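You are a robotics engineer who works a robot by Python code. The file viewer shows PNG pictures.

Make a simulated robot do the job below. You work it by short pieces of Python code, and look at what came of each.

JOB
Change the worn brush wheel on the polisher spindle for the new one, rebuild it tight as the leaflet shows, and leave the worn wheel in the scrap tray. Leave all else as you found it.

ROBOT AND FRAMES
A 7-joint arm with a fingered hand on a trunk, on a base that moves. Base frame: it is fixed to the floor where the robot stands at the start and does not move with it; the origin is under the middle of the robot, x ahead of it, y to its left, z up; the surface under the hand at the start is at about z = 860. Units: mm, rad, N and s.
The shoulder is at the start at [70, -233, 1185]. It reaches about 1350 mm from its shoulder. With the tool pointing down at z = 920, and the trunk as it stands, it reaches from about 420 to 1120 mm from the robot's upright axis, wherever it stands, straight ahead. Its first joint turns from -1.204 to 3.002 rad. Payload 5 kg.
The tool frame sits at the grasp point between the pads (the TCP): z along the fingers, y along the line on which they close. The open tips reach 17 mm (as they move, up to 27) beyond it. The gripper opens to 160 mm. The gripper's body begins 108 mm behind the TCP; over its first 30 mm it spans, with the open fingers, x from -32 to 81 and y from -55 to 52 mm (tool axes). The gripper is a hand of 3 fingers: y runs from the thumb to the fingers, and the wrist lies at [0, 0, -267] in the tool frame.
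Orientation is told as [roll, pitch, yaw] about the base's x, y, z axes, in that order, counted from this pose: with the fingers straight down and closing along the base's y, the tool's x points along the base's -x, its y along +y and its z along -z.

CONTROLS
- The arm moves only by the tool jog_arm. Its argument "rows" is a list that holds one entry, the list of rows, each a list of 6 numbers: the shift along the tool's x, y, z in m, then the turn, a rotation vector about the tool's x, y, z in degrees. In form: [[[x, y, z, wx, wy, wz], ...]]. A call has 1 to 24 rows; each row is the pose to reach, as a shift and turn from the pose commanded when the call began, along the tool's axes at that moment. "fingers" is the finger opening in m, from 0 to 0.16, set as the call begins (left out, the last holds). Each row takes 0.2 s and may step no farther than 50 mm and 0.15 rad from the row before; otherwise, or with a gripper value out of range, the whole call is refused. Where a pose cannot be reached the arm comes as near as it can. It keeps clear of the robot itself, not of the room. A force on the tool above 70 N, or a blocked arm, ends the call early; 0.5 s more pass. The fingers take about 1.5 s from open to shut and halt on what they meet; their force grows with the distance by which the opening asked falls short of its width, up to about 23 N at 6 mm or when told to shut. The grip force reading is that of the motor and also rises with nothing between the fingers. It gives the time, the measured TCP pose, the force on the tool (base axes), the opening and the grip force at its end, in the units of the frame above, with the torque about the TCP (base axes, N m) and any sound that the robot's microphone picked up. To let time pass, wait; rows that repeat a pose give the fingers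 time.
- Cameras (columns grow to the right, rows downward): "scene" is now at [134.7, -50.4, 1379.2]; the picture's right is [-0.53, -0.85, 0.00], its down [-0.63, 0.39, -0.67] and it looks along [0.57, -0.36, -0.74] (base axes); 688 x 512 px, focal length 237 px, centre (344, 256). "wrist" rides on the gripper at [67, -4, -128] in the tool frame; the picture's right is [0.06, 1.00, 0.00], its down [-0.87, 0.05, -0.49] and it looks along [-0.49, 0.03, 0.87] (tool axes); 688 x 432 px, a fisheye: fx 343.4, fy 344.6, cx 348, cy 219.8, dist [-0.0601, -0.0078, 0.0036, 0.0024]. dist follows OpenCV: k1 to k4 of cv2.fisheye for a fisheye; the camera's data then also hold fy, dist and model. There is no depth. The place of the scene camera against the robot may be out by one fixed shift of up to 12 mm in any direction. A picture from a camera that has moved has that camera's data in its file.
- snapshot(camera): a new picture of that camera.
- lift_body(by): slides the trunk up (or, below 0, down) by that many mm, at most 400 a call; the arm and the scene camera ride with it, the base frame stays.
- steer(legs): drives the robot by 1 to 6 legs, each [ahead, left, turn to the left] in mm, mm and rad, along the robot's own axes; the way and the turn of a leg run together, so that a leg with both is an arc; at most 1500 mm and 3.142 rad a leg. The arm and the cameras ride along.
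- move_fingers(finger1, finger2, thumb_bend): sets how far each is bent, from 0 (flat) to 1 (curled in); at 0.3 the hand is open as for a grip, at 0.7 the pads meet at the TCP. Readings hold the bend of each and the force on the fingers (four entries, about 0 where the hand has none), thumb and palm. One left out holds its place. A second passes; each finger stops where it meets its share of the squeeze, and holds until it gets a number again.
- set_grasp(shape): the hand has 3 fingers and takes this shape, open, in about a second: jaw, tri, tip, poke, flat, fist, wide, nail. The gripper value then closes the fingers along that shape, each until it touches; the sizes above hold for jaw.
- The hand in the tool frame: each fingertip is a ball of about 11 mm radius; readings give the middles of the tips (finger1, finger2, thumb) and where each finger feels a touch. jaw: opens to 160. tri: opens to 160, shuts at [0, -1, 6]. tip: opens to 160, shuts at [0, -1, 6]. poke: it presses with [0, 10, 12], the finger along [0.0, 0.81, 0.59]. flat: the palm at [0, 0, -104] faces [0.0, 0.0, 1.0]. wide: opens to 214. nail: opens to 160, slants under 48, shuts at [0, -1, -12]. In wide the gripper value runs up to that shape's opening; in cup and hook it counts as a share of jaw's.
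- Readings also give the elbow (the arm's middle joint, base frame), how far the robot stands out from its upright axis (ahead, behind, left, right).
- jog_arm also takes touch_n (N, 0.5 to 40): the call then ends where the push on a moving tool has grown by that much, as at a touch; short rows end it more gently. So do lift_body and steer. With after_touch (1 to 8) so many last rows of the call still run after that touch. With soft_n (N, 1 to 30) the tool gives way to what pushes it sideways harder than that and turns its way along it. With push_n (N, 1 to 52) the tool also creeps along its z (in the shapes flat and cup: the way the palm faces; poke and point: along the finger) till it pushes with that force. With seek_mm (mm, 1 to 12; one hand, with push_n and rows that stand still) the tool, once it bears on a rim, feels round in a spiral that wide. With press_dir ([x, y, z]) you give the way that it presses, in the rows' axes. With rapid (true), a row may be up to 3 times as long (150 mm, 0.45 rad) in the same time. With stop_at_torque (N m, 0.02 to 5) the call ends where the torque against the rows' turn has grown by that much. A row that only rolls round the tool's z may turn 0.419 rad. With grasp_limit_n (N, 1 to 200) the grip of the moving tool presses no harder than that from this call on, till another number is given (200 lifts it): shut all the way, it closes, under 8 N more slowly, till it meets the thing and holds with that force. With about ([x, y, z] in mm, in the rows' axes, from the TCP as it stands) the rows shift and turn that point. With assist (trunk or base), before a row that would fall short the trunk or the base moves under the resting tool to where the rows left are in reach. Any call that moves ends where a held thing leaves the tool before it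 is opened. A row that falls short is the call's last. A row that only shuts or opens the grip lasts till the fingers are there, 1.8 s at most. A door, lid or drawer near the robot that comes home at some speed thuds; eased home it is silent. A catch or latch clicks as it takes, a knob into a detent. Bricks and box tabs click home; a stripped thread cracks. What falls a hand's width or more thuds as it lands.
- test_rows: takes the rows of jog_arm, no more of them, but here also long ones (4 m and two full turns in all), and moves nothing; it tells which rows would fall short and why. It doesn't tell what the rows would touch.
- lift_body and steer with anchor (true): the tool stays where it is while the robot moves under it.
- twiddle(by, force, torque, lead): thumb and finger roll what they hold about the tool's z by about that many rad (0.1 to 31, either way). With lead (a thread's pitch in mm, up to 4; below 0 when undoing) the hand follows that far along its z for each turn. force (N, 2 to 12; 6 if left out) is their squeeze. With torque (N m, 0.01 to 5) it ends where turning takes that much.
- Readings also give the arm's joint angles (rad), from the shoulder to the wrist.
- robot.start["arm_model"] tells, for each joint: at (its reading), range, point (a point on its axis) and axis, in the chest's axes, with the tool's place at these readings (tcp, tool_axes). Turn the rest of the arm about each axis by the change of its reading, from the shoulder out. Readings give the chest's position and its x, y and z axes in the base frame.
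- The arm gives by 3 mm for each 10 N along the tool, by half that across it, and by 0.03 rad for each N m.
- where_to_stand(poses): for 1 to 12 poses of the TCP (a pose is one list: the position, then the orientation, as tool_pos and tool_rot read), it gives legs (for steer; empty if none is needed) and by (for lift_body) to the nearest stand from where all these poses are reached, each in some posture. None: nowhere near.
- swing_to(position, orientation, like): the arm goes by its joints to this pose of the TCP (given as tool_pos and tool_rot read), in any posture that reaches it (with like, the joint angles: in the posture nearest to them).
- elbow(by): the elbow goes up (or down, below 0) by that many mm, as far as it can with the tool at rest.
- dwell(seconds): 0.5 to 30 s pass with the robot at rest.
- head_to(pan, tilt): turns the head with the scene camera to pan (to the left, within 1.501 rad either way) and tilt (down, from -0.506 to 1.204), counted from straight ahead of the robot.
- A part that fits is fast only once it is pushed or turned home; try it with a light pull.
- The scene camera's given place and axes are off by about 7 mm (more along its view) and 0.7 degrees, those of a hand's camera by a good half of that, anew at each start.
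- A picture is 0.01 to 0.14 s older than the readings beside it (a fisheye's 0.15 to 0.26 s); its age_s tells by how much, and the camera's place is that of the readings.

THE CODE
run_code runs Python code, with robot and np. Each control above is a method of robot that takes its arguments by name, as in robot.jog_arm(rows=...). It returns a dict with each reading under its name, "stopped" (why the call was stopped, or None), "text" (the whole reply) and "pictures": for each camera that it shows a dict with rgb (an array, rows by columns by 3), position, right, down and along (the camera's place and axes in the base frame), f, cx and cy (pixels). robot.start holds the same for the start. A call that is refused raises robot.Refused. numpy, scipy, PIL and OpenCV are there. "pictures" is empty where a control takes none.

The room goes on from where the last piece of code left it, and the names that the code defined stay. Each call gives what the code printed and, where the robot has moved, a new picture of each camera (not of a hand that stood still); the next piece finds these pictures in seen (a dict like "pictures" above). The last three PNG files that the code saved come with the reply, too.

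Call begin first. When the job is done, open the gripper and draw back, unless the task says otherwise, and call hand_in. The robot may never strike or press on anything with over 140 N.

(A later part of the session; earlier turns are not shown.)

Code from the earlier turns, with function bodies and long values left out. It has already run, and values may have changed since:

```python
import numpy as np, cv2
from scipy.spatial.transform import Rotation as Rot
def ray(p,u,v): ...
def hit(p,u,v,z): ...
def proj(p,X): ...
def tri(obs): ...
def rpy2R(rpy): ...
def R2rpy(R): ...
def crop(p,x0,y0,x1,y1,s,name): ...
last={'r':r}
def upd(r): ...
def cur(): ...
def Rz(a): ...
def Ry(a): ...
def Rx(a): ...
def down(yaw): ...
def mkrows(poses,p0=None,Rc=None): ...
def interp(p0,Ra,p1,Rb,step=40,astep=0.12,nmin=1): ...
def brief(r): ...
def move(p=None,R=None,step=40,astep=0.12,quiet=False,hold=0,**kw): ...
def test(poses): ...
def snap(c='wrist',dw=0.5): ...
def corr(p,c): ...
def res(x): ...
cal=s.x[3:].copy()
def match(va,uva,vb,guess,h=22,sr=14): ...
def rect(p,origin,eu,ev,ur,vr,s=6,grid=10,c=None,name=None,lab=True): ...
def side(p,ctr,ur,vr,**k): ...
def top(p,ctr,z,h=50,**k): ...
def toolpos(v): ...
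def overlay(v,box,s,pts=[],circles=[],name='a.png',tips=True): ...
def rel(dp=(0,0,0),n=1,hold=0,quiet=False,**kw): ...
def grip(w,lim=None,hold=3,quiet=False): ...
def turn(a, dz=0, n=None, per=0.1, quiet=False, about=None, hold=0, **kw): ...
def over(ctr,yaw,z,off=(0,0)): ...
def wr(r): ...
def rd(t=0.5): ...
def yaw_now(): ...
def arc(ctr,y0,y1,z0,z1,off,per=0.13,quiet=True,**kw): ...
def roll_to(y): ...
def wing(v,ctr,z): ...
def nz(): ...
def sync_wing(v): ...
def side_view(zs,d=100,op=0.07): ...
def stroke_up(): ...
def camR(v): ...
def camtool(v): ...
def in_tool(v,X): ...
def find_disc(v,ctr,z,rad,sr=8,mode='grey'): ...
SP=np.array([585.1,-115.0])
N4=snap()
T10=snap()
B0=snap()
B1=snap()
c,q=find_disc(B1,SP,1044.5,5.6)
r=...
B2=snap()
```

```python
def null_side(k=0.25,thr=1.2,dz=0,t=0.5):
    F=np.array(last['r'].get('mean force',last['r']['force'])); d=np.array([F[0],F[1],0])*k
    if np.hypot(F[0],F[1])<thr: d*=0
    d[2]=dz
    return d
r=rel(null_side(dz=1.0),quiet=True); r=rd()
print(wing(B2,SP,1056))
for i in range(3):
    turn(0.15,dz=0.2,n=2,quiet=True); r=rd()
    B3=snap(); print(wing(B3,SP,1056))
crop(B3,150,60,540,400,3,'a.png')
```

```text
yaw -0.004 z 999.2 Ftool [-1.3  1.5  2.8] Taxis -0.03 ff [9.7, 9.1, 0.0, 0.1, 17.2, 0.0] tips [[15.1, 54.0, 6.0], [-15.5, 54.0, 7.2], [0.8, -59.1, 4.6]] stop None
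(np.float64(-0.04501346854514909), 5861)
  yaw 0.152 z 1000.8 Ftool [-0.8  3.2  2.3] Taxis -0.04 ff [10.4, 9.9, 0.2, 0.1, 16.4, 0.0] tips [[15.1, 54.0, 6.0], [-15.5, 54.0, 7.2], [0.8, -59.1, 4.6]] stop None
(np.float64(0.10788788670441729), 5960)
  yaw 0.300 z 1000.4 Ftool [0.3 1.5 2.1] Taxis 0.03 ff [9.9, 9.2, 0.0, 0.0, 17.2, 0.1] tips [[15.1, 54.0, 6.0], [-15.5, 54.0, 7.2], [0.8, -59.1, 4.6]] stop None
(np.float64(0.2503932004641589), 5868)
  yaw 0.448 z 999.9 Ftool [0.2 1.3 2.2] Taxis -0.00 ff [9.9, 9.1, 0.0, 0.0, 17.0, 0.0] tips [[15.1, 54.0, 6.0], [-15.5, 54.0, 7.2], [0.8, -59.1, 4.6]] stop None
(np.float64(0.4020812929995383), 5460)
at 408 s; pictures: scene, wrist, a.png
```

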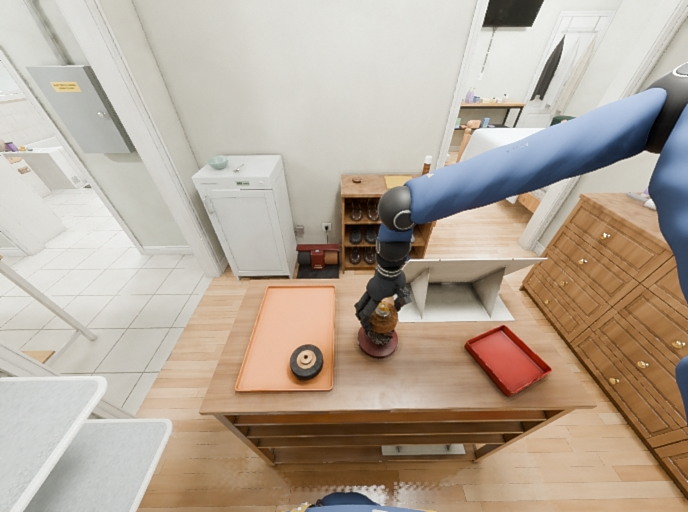

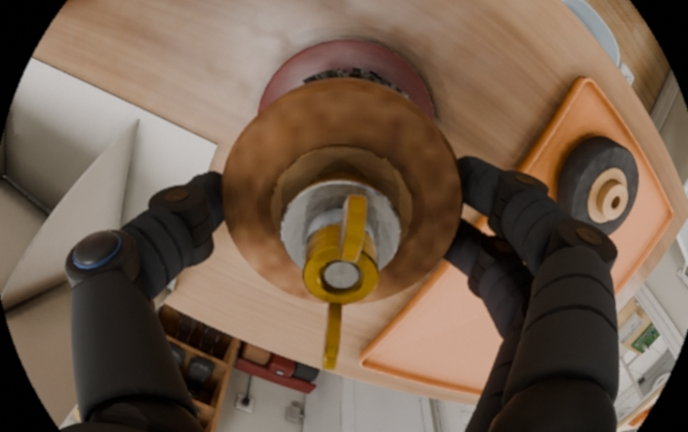

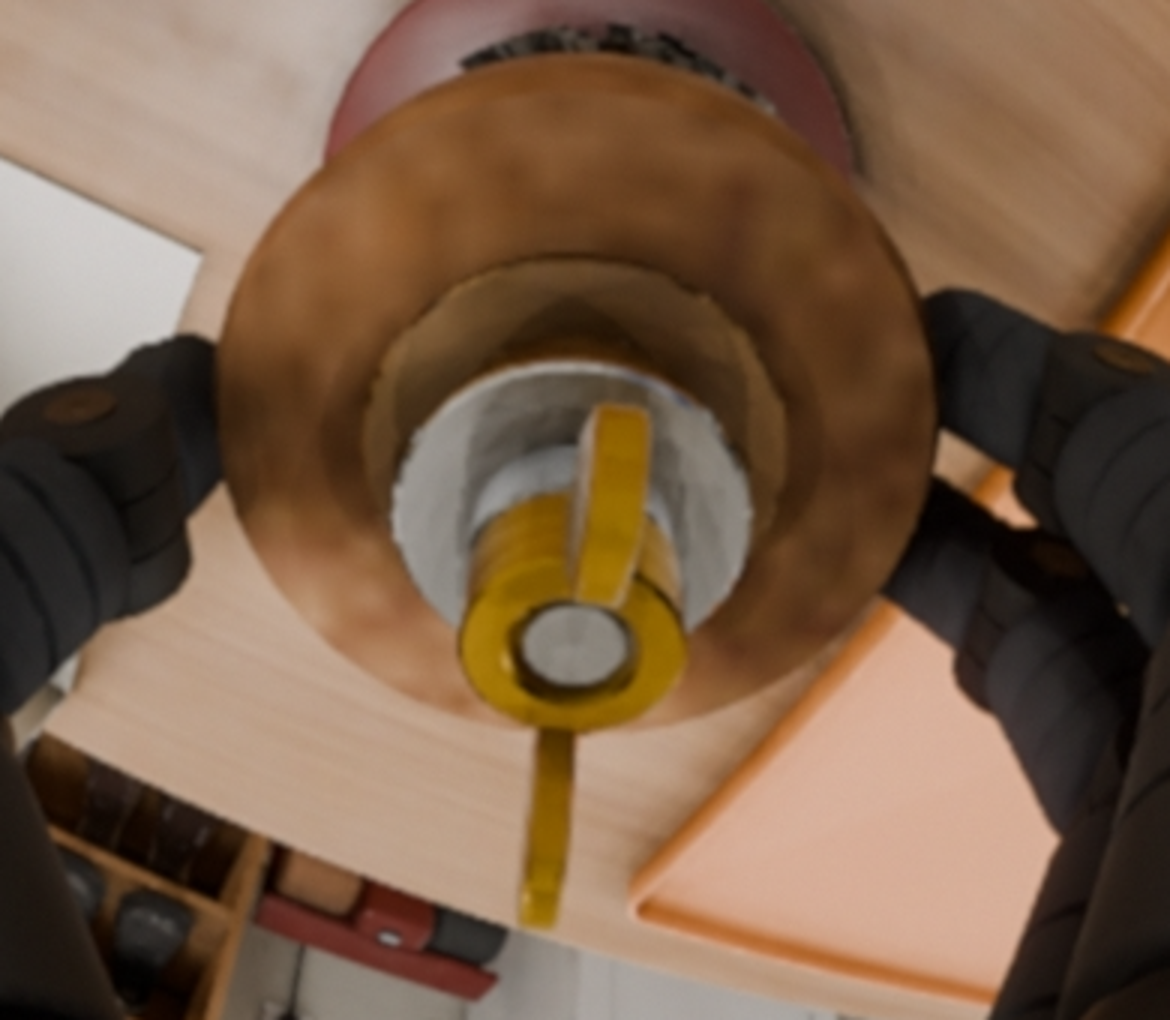

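```python
for i in range(5):
    r=rel(null_side(dz=2.0),n=2,quiet=True); r=rd()
    Fz=r['mean force'][2]
    if Fz<-7.5: print('pull',Fz); break
B4=snap()
crop(B4,150,60,540,400,3,'a.png')
```

```text
yaw 0.448 z 1001.7 Ftool [-0.1  0.9  2.4] Taxis 0.02 ff [9.7, 9.0, 0.0, 0.0, 17.1, 0.0] tips [[15.1, 54.0, 6.0], [-15.5, 54.0, 7.2], [0.8, -59.1, 4.6]] stop None
  yaw 0.448 z 1003.7 Ftool [0.3 0.6 2.5] Taxis 0.01 ff [9.8, 9.1, 0.0, 0.0, 17.1, 0.0] tips [[15.1, 54.0, 6.0], [-15.5, 54.0, 7.2], [0.8, -59.1, 4.6]] stop None
  yaw 0.448 z 1006.7 Ftool [0.  0.3 2. ] Taxis -0.01 ff [9.6, 9.0, 0.1, 0.0, 17.7, 0.0] tips [[15.1, 54.0, 6.0], [-15.7, 52.9, 6.7], [0.8, -59.1, 4.6]] stop None
  yaw 0.448 z 1007.1 Ftool [-1.7  1.8  2.8] Taxis -0.03 ff [10.2, 9.8, 0.0, 0.1, 17.2, 0.1] tips [[15.1, 54.0, 6.0], [-15.2, 54.1, 7.3], [0.8, -59.1, 4.6]] stop None
  yaw 0.448 z 1010.1 Ftool [-2.8  0.6  2.6] Taxis 0.02 ff [9.7, 9.4, 0.0, 0.0, 17.9, 0.0] tips [[15.1, 54.0, 6.0], [-14.8, 53.3, 7.0], [0.8, -59.1, 4.6]] stop None
at 414 s; pictures: scene, wrist, a.png
```

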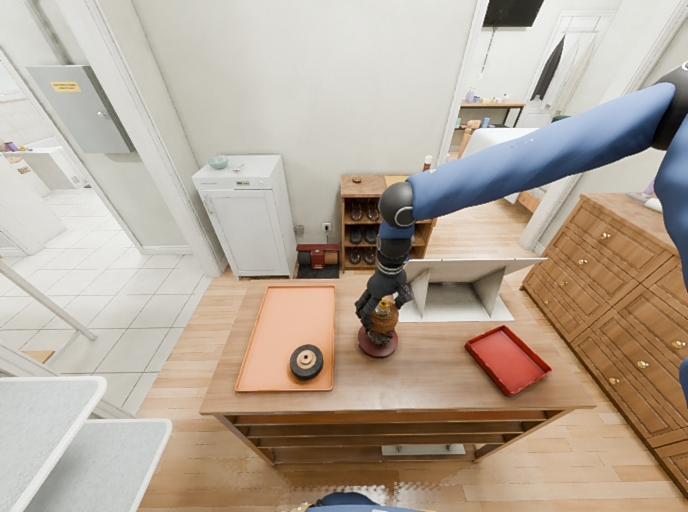

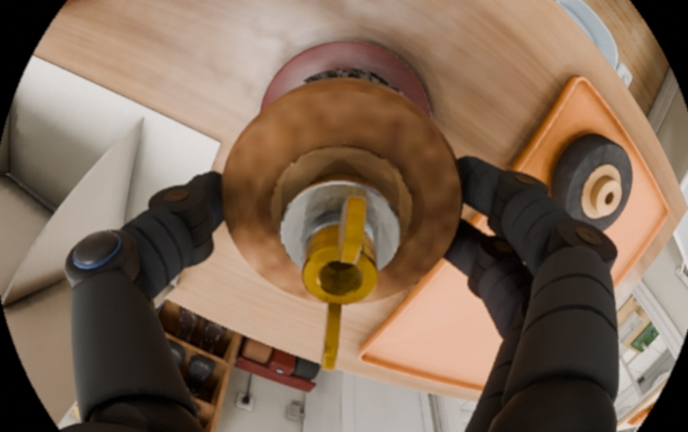

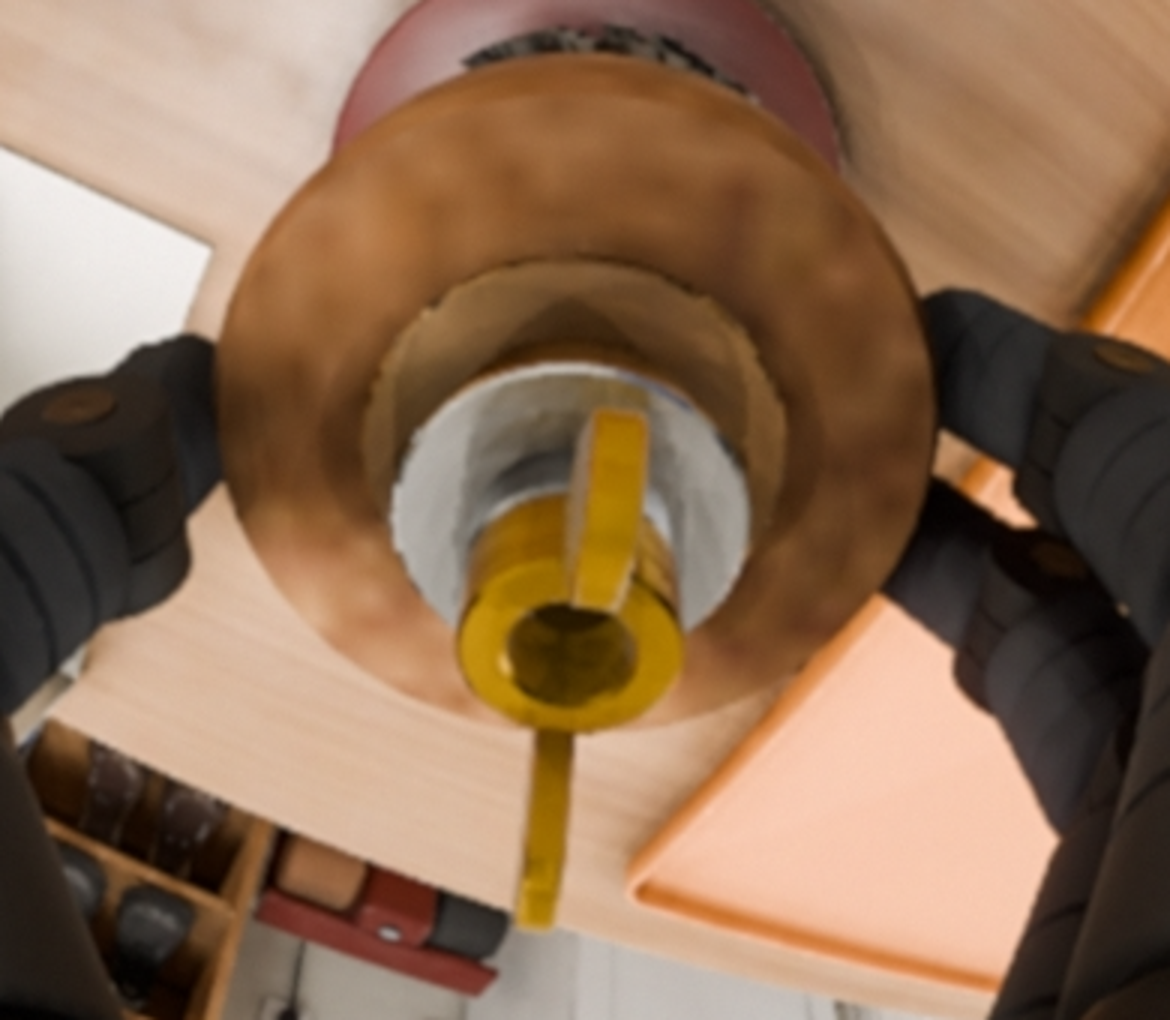

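```python
trace=[]
while cur()[0][2]<1096:
    r=rel(null_side(dz=5.0),n=3,quiet=True); r=upd(robot.dwell(seconds=0.5))
    F=np.array(r['mean force']); trace.append(r['tool_pos']+list(F)); print(r['tool_pos'],F,r['stopped'])
    if F[2]<-7.5 or np.hypot(*F[:2])>7: break
B5=snap()
crop(B5,150,60,540,400,3,'a.png')
```

```text
[584.4, -115.3, 1015.0] [-1.27  1.76 -2.76] None
[583.1, -113.4, 1019.0] [ 0.05 -0.36 -1.87] None
[584.3, -114.1, 1026.2] [ 0.34  0.03 -1.81] None
[584.0, -113.5, 1031.3] [ 0.44  0.38 -1.6 ] None
[583.1, -113.3, 1035.2] [ 0.29 -0.25 -2.3 ] None
[583.7, -114.8, 1041.3] [-0.17 -0.4  -2.07] None
[584.3, -115.0, 1046.0] [-0.09  0.05 -2.65] None
[583.9, -113.2, 1050.2] [-0.06  0.13 -2.06] None
[585.0, -114.3, 1055.9] [-0.11 -0.27 -1.82] None
[583.9, -114.2, 1060.5] [ 0.27 -0.24 -2.15] None
[582.5, -114.7, 1064.6] [ 0.1  -0.28 -1.7 ] None
[582.7, -113.4, 1071.4] [ 0.15 -0.37 -2.09] None
[582.9, -114.4, 1075.2] [-0.25 -0.23 -2.18] None
[583.5, -113.9, 1080.5] [ 0.12  0.04 -2.32] None
[583.3, -114.3, 1084.6] [-0.16 -0.31 -2.41] None
[582.4, -113.5, 1089.9] [ 0.25  0.43 -2.36] None
[582.2, -113.6, 1096.0] [ 0.08 -0.04 -1.92] None
at 440 s; pictures: scene, wrist, a.png
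```

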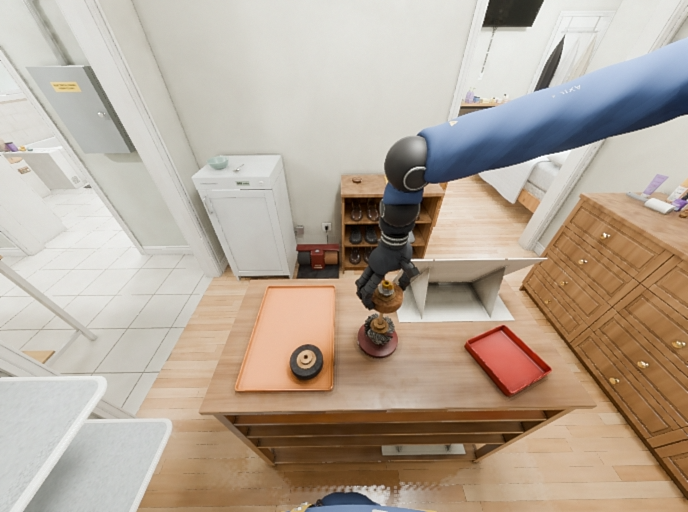

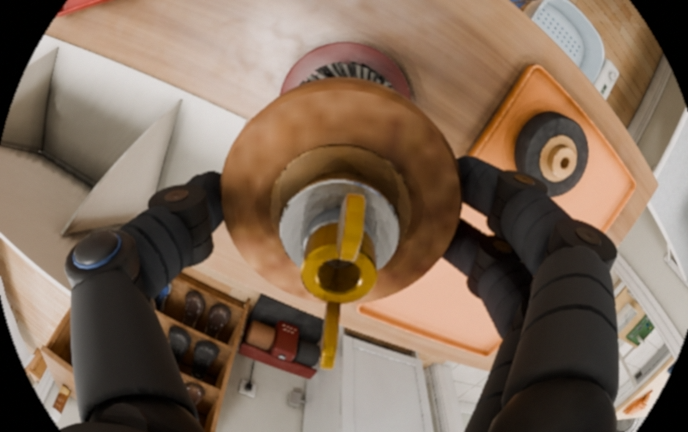

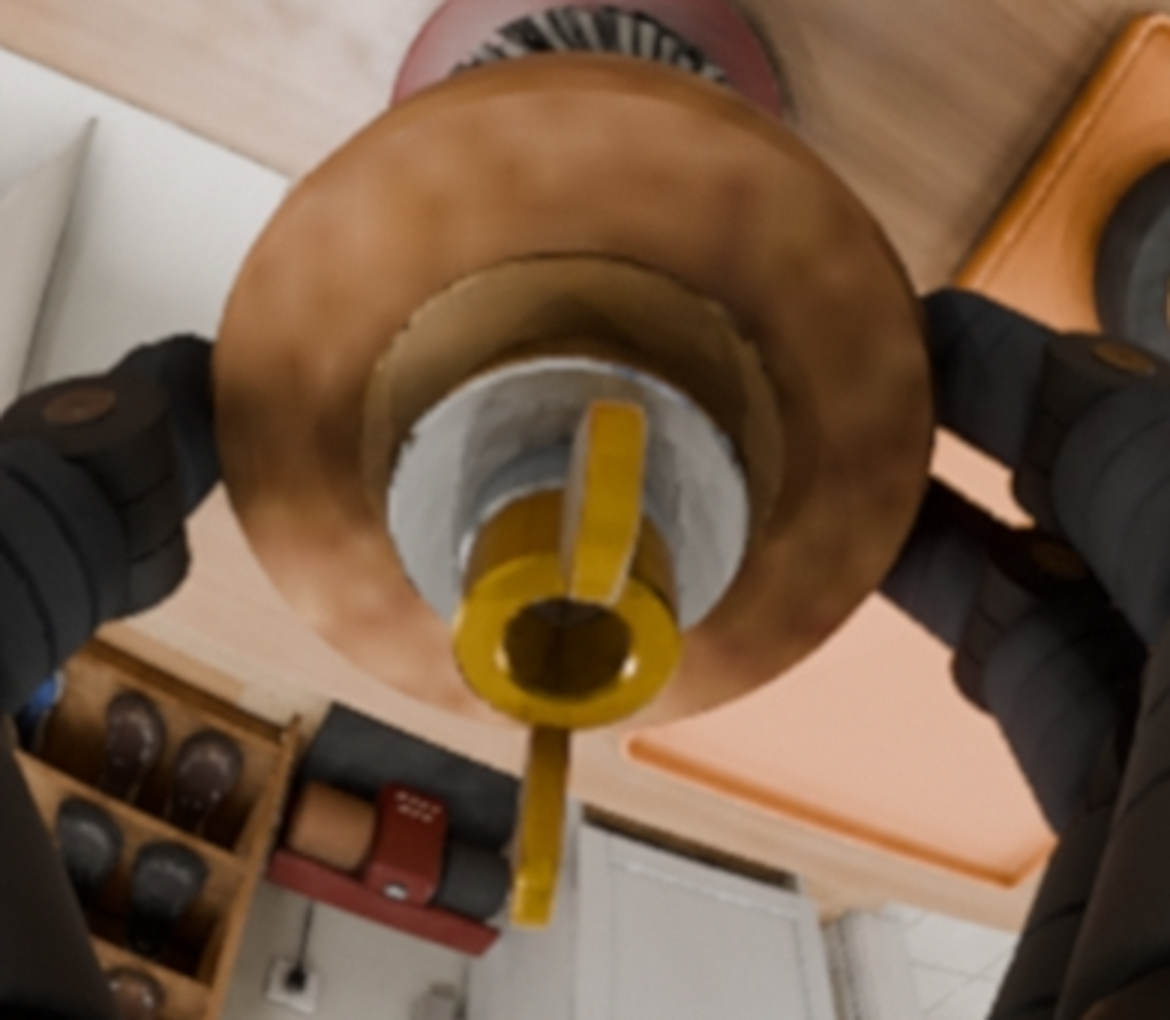

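```python
def smooth(p,R=None,n=24,quiet=False,**kw):
    p0,Ra=cur(); p=np.array(p,float); Rb=Ra if R is None else R
    rv=Rot.from_matrix(Rb@Ra.T).as_rotvec()
    ts=np.arange(1,n+1)/n; ss=ts*ts*(3-2*ts)
    ps=[(p0+(p-p0)*t,Rot.from_rotvec(rv*t).as_matrix()@Ra) for t in ss]
    r=upd(robot.jog_arm(rows=[mkrows(ps)],**kw))
    if not quiet: brief(r)
    return r
NEW,_=find_disc(B5,[490,120],920,6.5,sr=25,mode='dark'); print('new wheel',NEW)
smooth(cur()[0]+[0,0,12],n=5)
smooth([640,60,1105],n=20)
smooth([700,175,1000],n=20)
smooth([700,175,912],down(0.448),n=16)
B6=snap(); wr(B6['r'])
crop(B6,150,60,540,400,3,'a.png')
```

```text
new wheel [494.5 116. ]
t 440.9 pos [583.1, -113.0, 1108.6] rot [0.002, -0.007, 0.448] F [0.4, 0.6, -2.4] M [0.04, 0.01, -0.02] w 88.9 gf 18.4 stop None
t 445.4 pos [641.2, 59.1, 1104.1] rot [0.002, -0.007, 0.448] F [-0.9, -1.2, -2.0] M [0.0, -0.03, -0.04] w 88.9 gf 18.0 stop None
t 449.7 pos [697.9, 173.6, 1000.7] rot [0.002, -0.007, 0.448] F [0.3, 0.4, -1.5] M [0.02, 0.03, 0.01] w 88.9 gf 17.8 stop None
t 453.3 pos [702.5, 177.0, 912.1] rot [-0.004, 0.002, 0.448] F [1.0, -0.3, -2.6] M [-0.02, -0.04, 0.05] w 88.9 gf 17.9 stop None
  yaw 0.448 z 912.1 Ftool [-0.2 -0.4  2.3] Taxis -0.14 ff [9.9, 8.9, 0.0, 0.0, 17.6, 0.1] tips [[15.1, 54.0, 6.0], [-15.7, 52.7, 6.7], [0.8, -59.1, 4.6]] stop None
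at 454 s; pictures: scene, wrist, a.png
```

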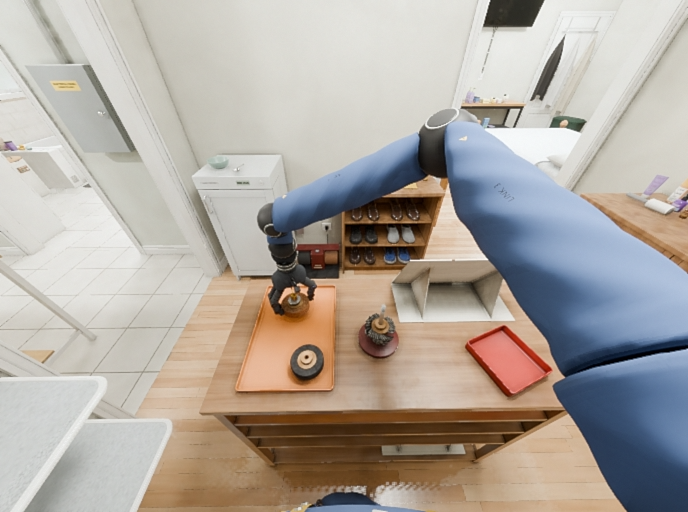

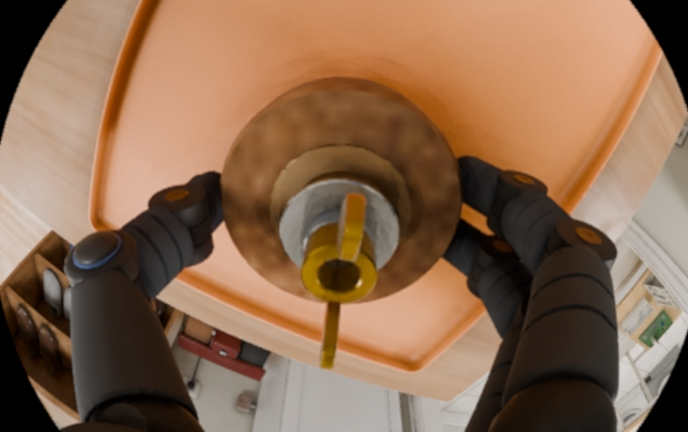

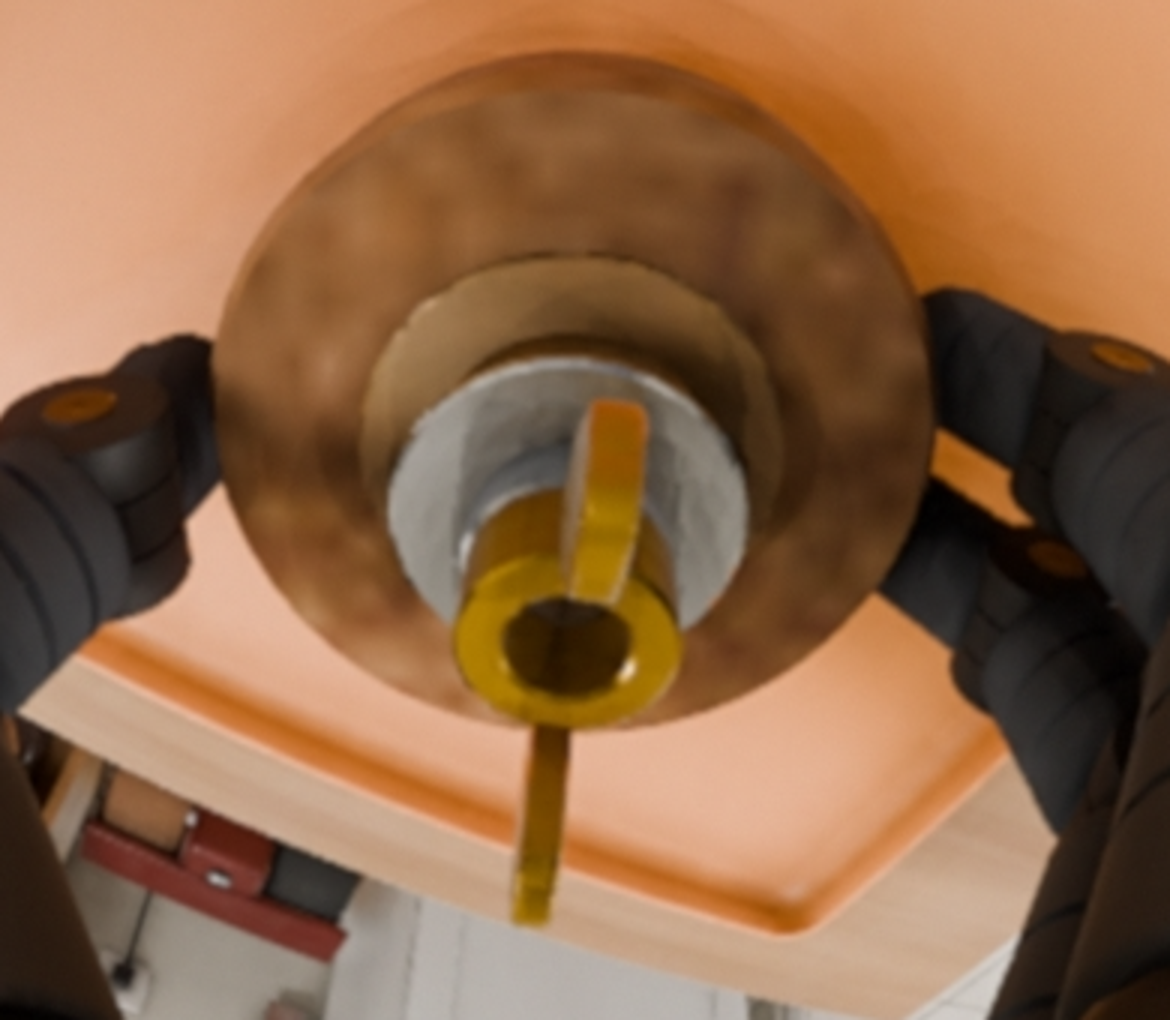

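```python
r=rel((0,0,-22),n=22,touch_n=2.5); r=rd()
if r['mean force'][2]<-1.2:
    r=rel((0,0,-1.0),quiet=True); r=rd()
print(r['mean force'])
ZSET=r['tool_pos'][2]
if r['mean force'][2]>-1.2:
    grip(0,4,hold=4); 
    grip(122,hold=4)
B7=snap(); print(toolpos(B7))
crop(B7,150,60,540,400,3,'a.png')
```

```text
t 456.8 pos [699.5, 177.4, 900.8] rot [-0.004, 0.002, 0.448] F [0.2, -0.3, -2.2] M [0.01, 0.0, -0.06] w 89.0 gf 18.6 stop stopped in row 12: the force on the tool changed by as much as was asked; the commanded pose now lies on the row's line, as far along as the tool got
  yaw 0.448 z 900.9 Ftool [0.1 0.1 2.2] Taxis 0.02 ff [9.8, 9.1, 0.0, 0.0, 17.8, 0.0] tips [[15.1, 54.0, 6.0], [-15.7, 52.7, 6.7], [0.8, -59.1, 4.6]] stop None
  yaw 0.448 z 899.0 Ftool [-0.2  0.6  1. ] Taxis 0.09 ff [9.9, 9.2, 0.0, 0.0, 17.7, 0.0] tips [[15.1, 54.0, 6.0], [-15.7, 52.7, 6.7], [0.8, -59.1, 4.6]] stop None
[-0.05, 0.67, -1.04]
t 459.5 pos [699.0, 176.9, 898.7] rot [-0.006, 0.002, 0.448] F [-1.1, 1.3, 1.9] M [-0.05, 0.0, -0.02] w 90.0 gf 4.2 stop None
    [3.8, 3.2, 0.0, 0.0, 5.8, 0.0] [[15.1, 54.0, 6.0], [-14.8, 52.8, 6.1], [-0.1, -60.1, 5.0]] [0.39, 0.53, 0.49]
t 461.6 pos [699.8, 175.4, 899.7] rot [-0.004, 0.002, 0.448] F [-0.2, -0.4, 0.2] M [0.01, -0.02, 0.01] w 120.6 gf 0.1 stop None
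    [0.0, 0.0, 0.1, 0.0, 0.1, 0.1] [[15.0, 71.3, 6.3], [-15.3, 71.8, 5.7], [-0.1, -73.7, 5.6]] [-0.06, -0.08, 0.53]
[700.714 176.316 899.758]
at 462 s; pictures: scene, wrist, a.png
```

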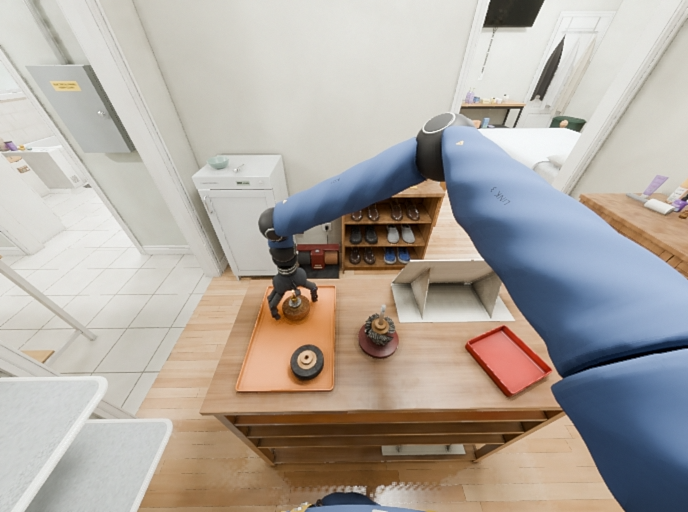

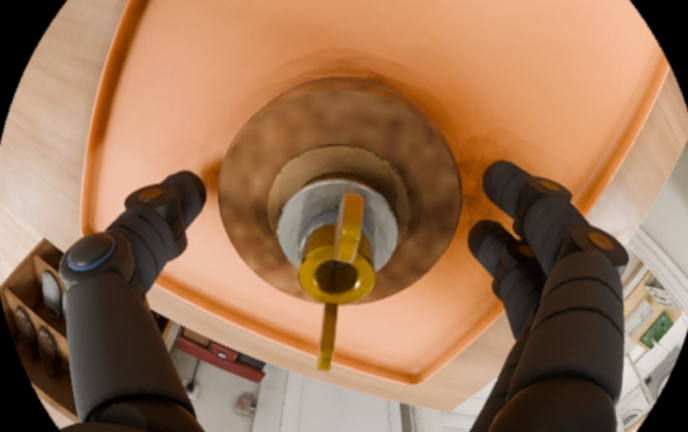

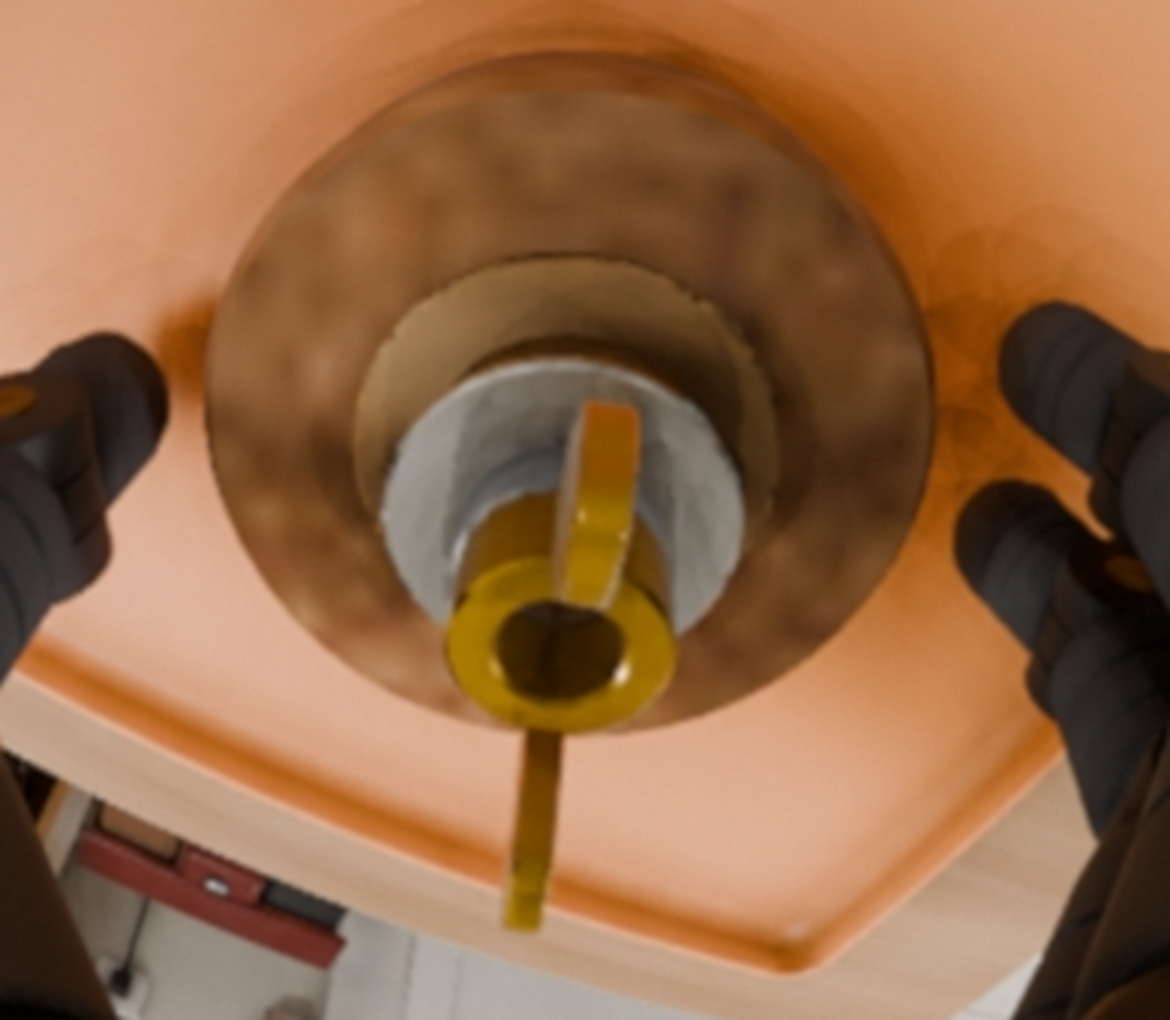

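```python
STK=np.array([700.3,176.0])
smooth(cur()[0]+[0,0,110],n=10,quiet=True)
smooth([660,80,1110],n=10,quiet=True)
move(*over(SP,0.45,1100))
U1=snap()
move([540,-440,1100],down(2.6))
U2=snap(); print(last['r']['joint angles'])
overlay(U1,(220,20,480,280),4,pts=[np.r_[SP,1045],np.r_[SP,957]],circles=[(np.r_[SP,957],18),(np.r_[SP,943],50)],name='a.png')
crop(U2,100,0,600,330,2.6,'b.png')
```

```text
t 469.5 pos [585.7, -116.9, 1097.9] rot [-0.002, 0.002, 0.448] F [0.5, 0.6, 0.0] M [-0.01, 0.02, -0.04] w 120.6 gf 0.0 stop None
t 474.2 pos [541.2, -438.4, 1097.4] rot [-0.007, -0.005, 2.605] F [0.3, 0.1, -0.5] M [-0.01, 0.01, 0.02] w 120.6 gf 0.1 stop None
[2.302, 1.208, -2.285, 2.276, -1.398, 0.171, -1.611]
at 475 s; pictures: scene, wrist, a.png, b.png
```

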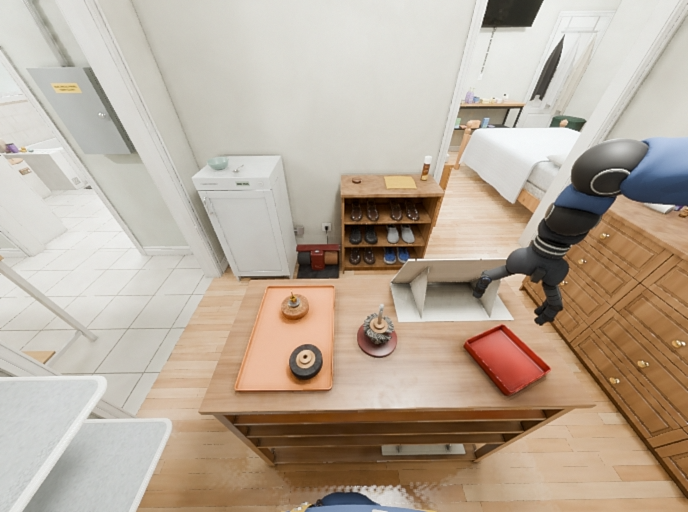

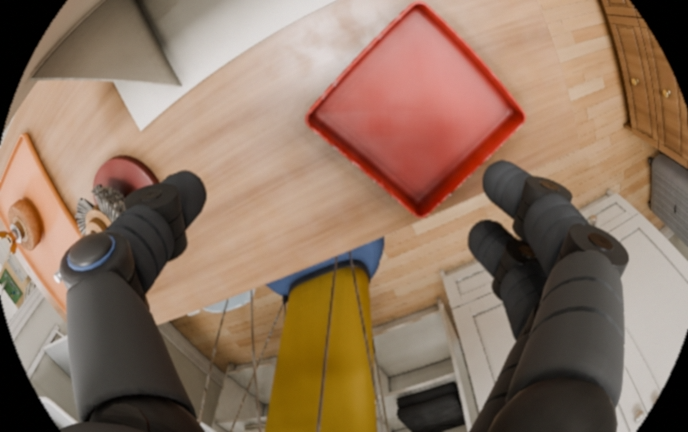

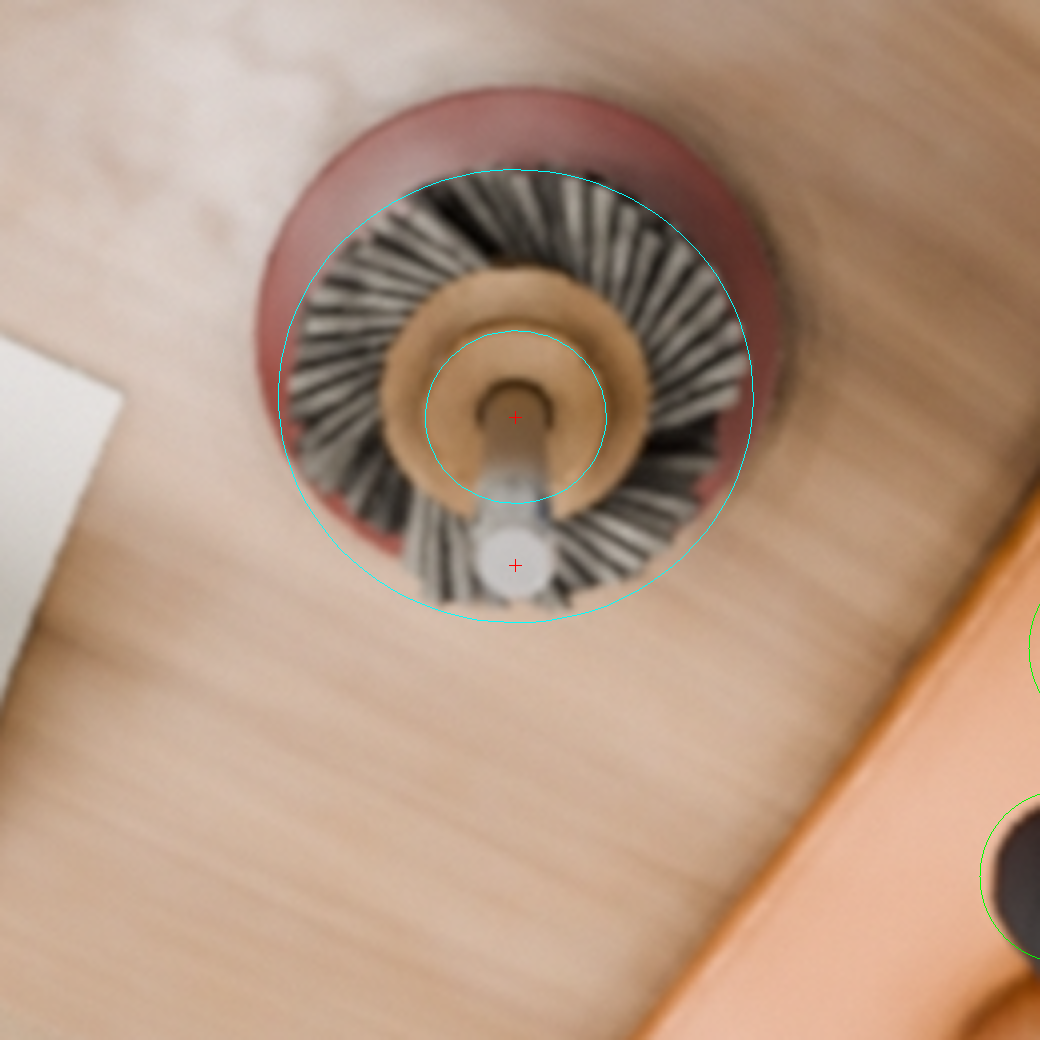

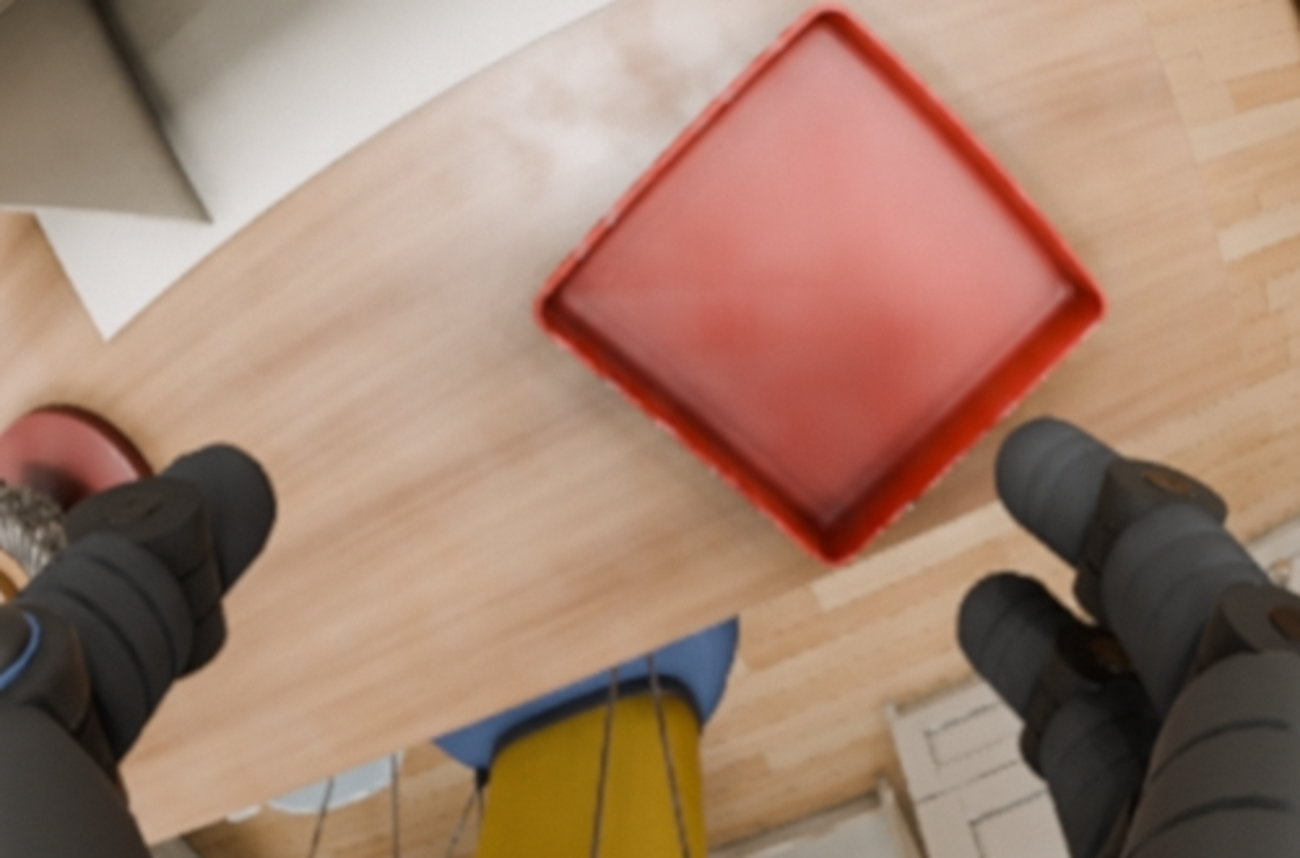

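```python
q2=corr(U2,cal)
cs=np.array([hit(q2,u,v,885) for u,v in [(420,3),(524,118),(421,216),(307,120)]]); print(cs,cs.mean(0))
RED=cs.mean(0)[:2]
move([530,-300,1110],down(1.5),fingers=0.056,quiet=True)
move(*over(SP,0.45,1110),quiet=True)
U3=snap(); c,q=find_disc(U3,SP,1045,5.6,mode='bright'); print(c,q); c1,q=find_disc(U1,SP,1045,5.6,mode='bright'); print(c1,q)
r=move(*over(SP,0.45,972),step=12,touch_n=3)
U4=snap(); print(toolpos(U4),in_tool(U4,np.r_[SP,955]))
overlay(U4,(150,60,540,432),3,pts=[np.r_[SP,1045],np.r_[SP,957]],circles=[(np.r_[SP,957],18),(np.r_[SP,943],50)],name='a.png')
```

```text
[[ 610.486 -552.518  885.   ]
 [ 455.052 -613.583  885.   ]
 [ 394.261 -458.231  885.   ]
 [ 549.482 -396.894  885.   ]] [ 502.32  -505.306  885.   ]
[ 584.267 -112.667] 47.06611633300781
[ 583.933 -115.333] 42.66236877441406
t 486.4 pos [585.2, -114.8, 973.0] rot [-0.003, 0.002, 0.448] F [0.5, 0.2, -0.5] M [-0.01, 0.01, -0.01] w 55.7 gf 0.1 stop None
[ 585.487 -113.627  973.31 ] [ 1.421 -1.864 18.493]
at 487 s; pictures: scene, wrist, a.png
```

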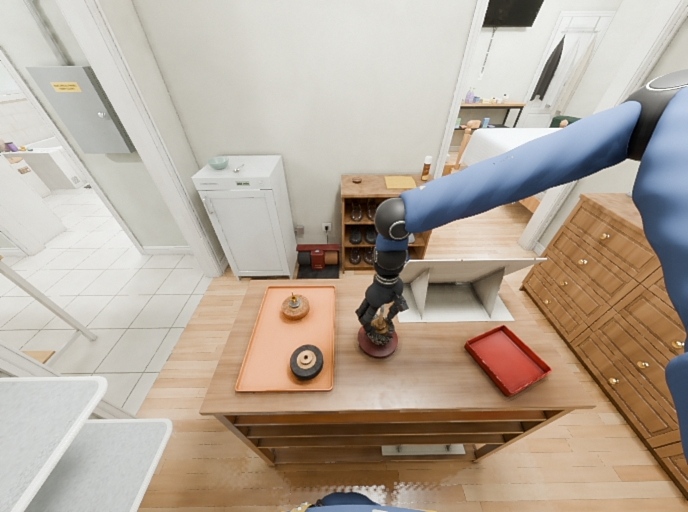

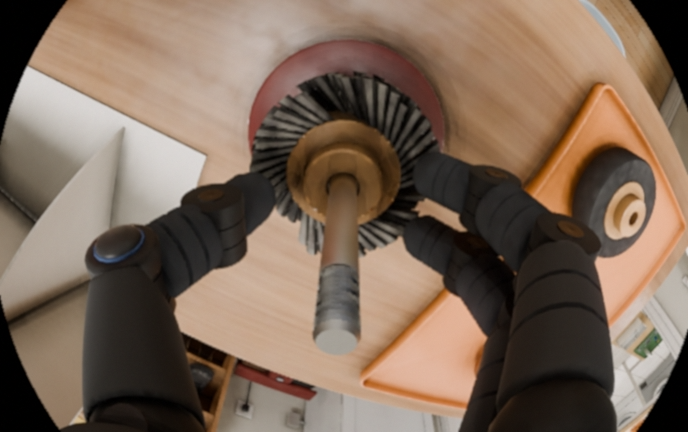

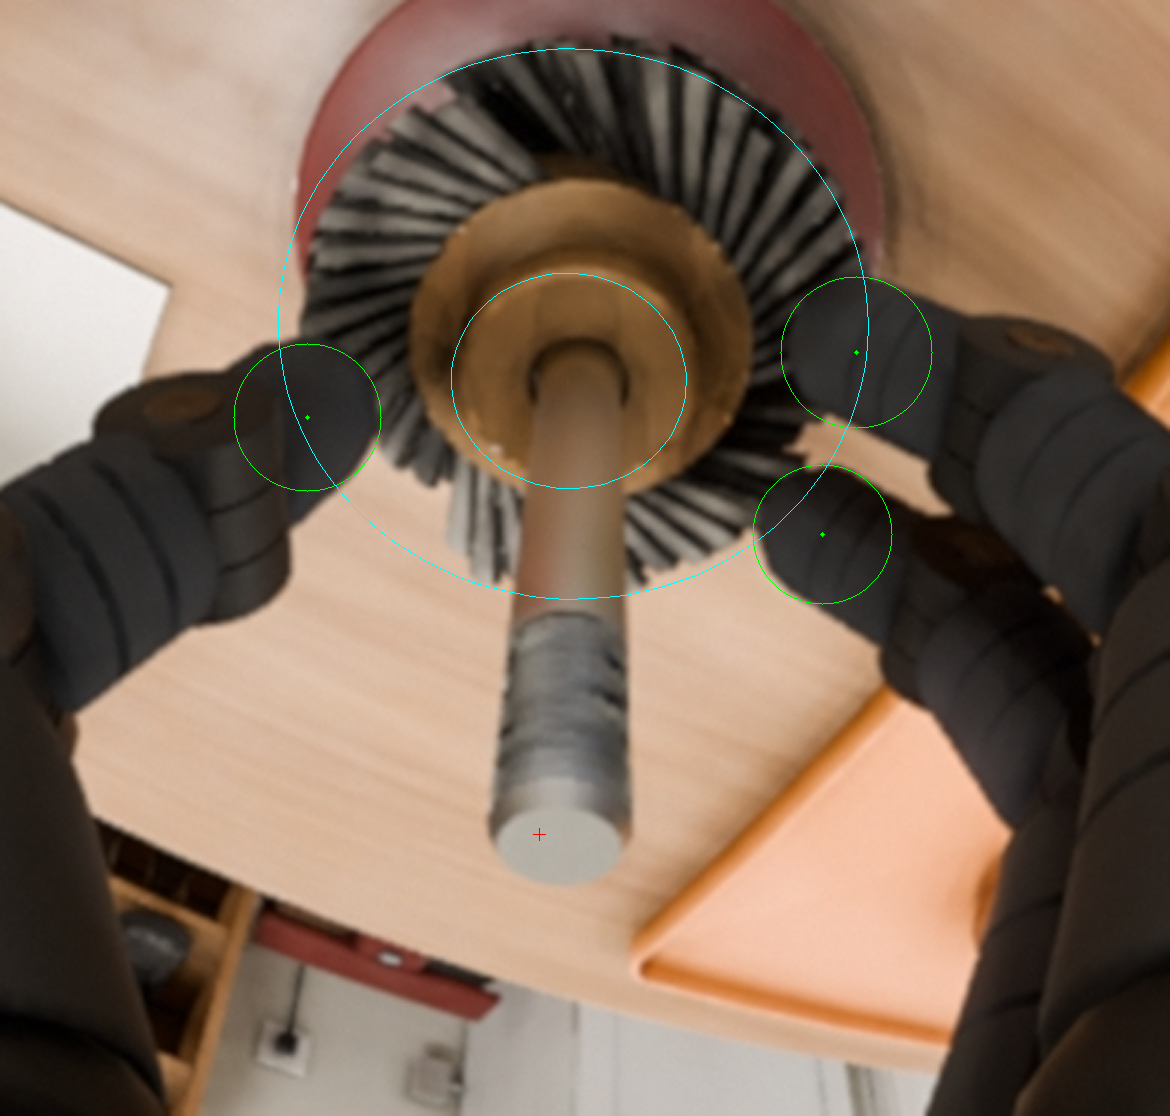

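```python
grip(125,quiet=True)
r=rel((-1.0,-1.5,-17),n=4,touch_n=2)
r=rel((0,0,-21),n=21,touch_n=2); r=rd(); print(r['text'])
U5=snap(); print(toolpos(U5),in_tool(U5,np.r_[SP,935]))
overlay(U5,(150,40,540,432),3,pts=[np.r_[SP,957]],circles=[(np.r_[SP,957],18),(np.r_[SP,943],50)],name='a.png')
```

```text
t 489.8 pos [583.0, -114.4, 956.5] rot [-0.003, 0.001, 0.45] F [0.1, -0.6, 0.1] M [-0.03, -0.01, -0.05] w 124.9 gf 0.1 stop None
t 494.5 pos [583.7, -116.4, 934.8] rot [-0.004, 0.002, 0.448] F [0.0, -0.8, 1.3] M [0.04, 0.01, 0.01] w 124.9 gf 0.1 stop None
  yaw 0.448 z 934.7 Ftool [ 0.1 -0.2 -0.2] Taxis 0.02 ff [0.0, 0.0, 0.0, 0.0, 0.1, 0.2] tips [[14.3, 73.0, 7.0], [-15.4, 72.9, 7.6], [0.2, -73.6, 4.9]] stop None
t: 495.0
tool_pos: [583.7, -116.4, 934.7]
tool_rot: [-0.004, 0.002, 0.448]
force: [-0.4, -0.1, 0.3]
mean force: [-0.04, -0.22, 0.19]
moment: [-0.03, 0.0, 0.02]
grip_width: 124.9
grip_force: 0.1
shape: jaw
bend: [0.39, 0.39, 0.39]
finger forces: [0.0, 0.0, 0.0, 0.0, 0.1, 0.2]
fingertips: [[14.3, 73.0, 7.0], [-15.4, 72.9, 7.6], [0.2, -73.6, 4.9]]
joint angles: [1.831, 0.52, -2.145, 2.183, -1.087, -0.063, 1.133]
elbow: [560.6, -485.9, 1498.6]
trunk travel left (down, up): [-783.0, 157.0]
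robot x, y, heading: [-2.8, 1.7, 0.0]
stands out: [647.0, 280.0, 280.0, 585.0]
chest position: [6.1, -4.3, 1389.9]
chest axes: [[1.0, 0.0, -0.0044], [0.0, 1.0, 0.0033], [0.0044, -0.0033, 1.0]]
head pan, tilt: [-0.002, 0.7]
[ 583.714 -116.484  934.708] [-1.997  0.679 -0.331]
at 496 s; pictures: scene, wrist, a.png
```

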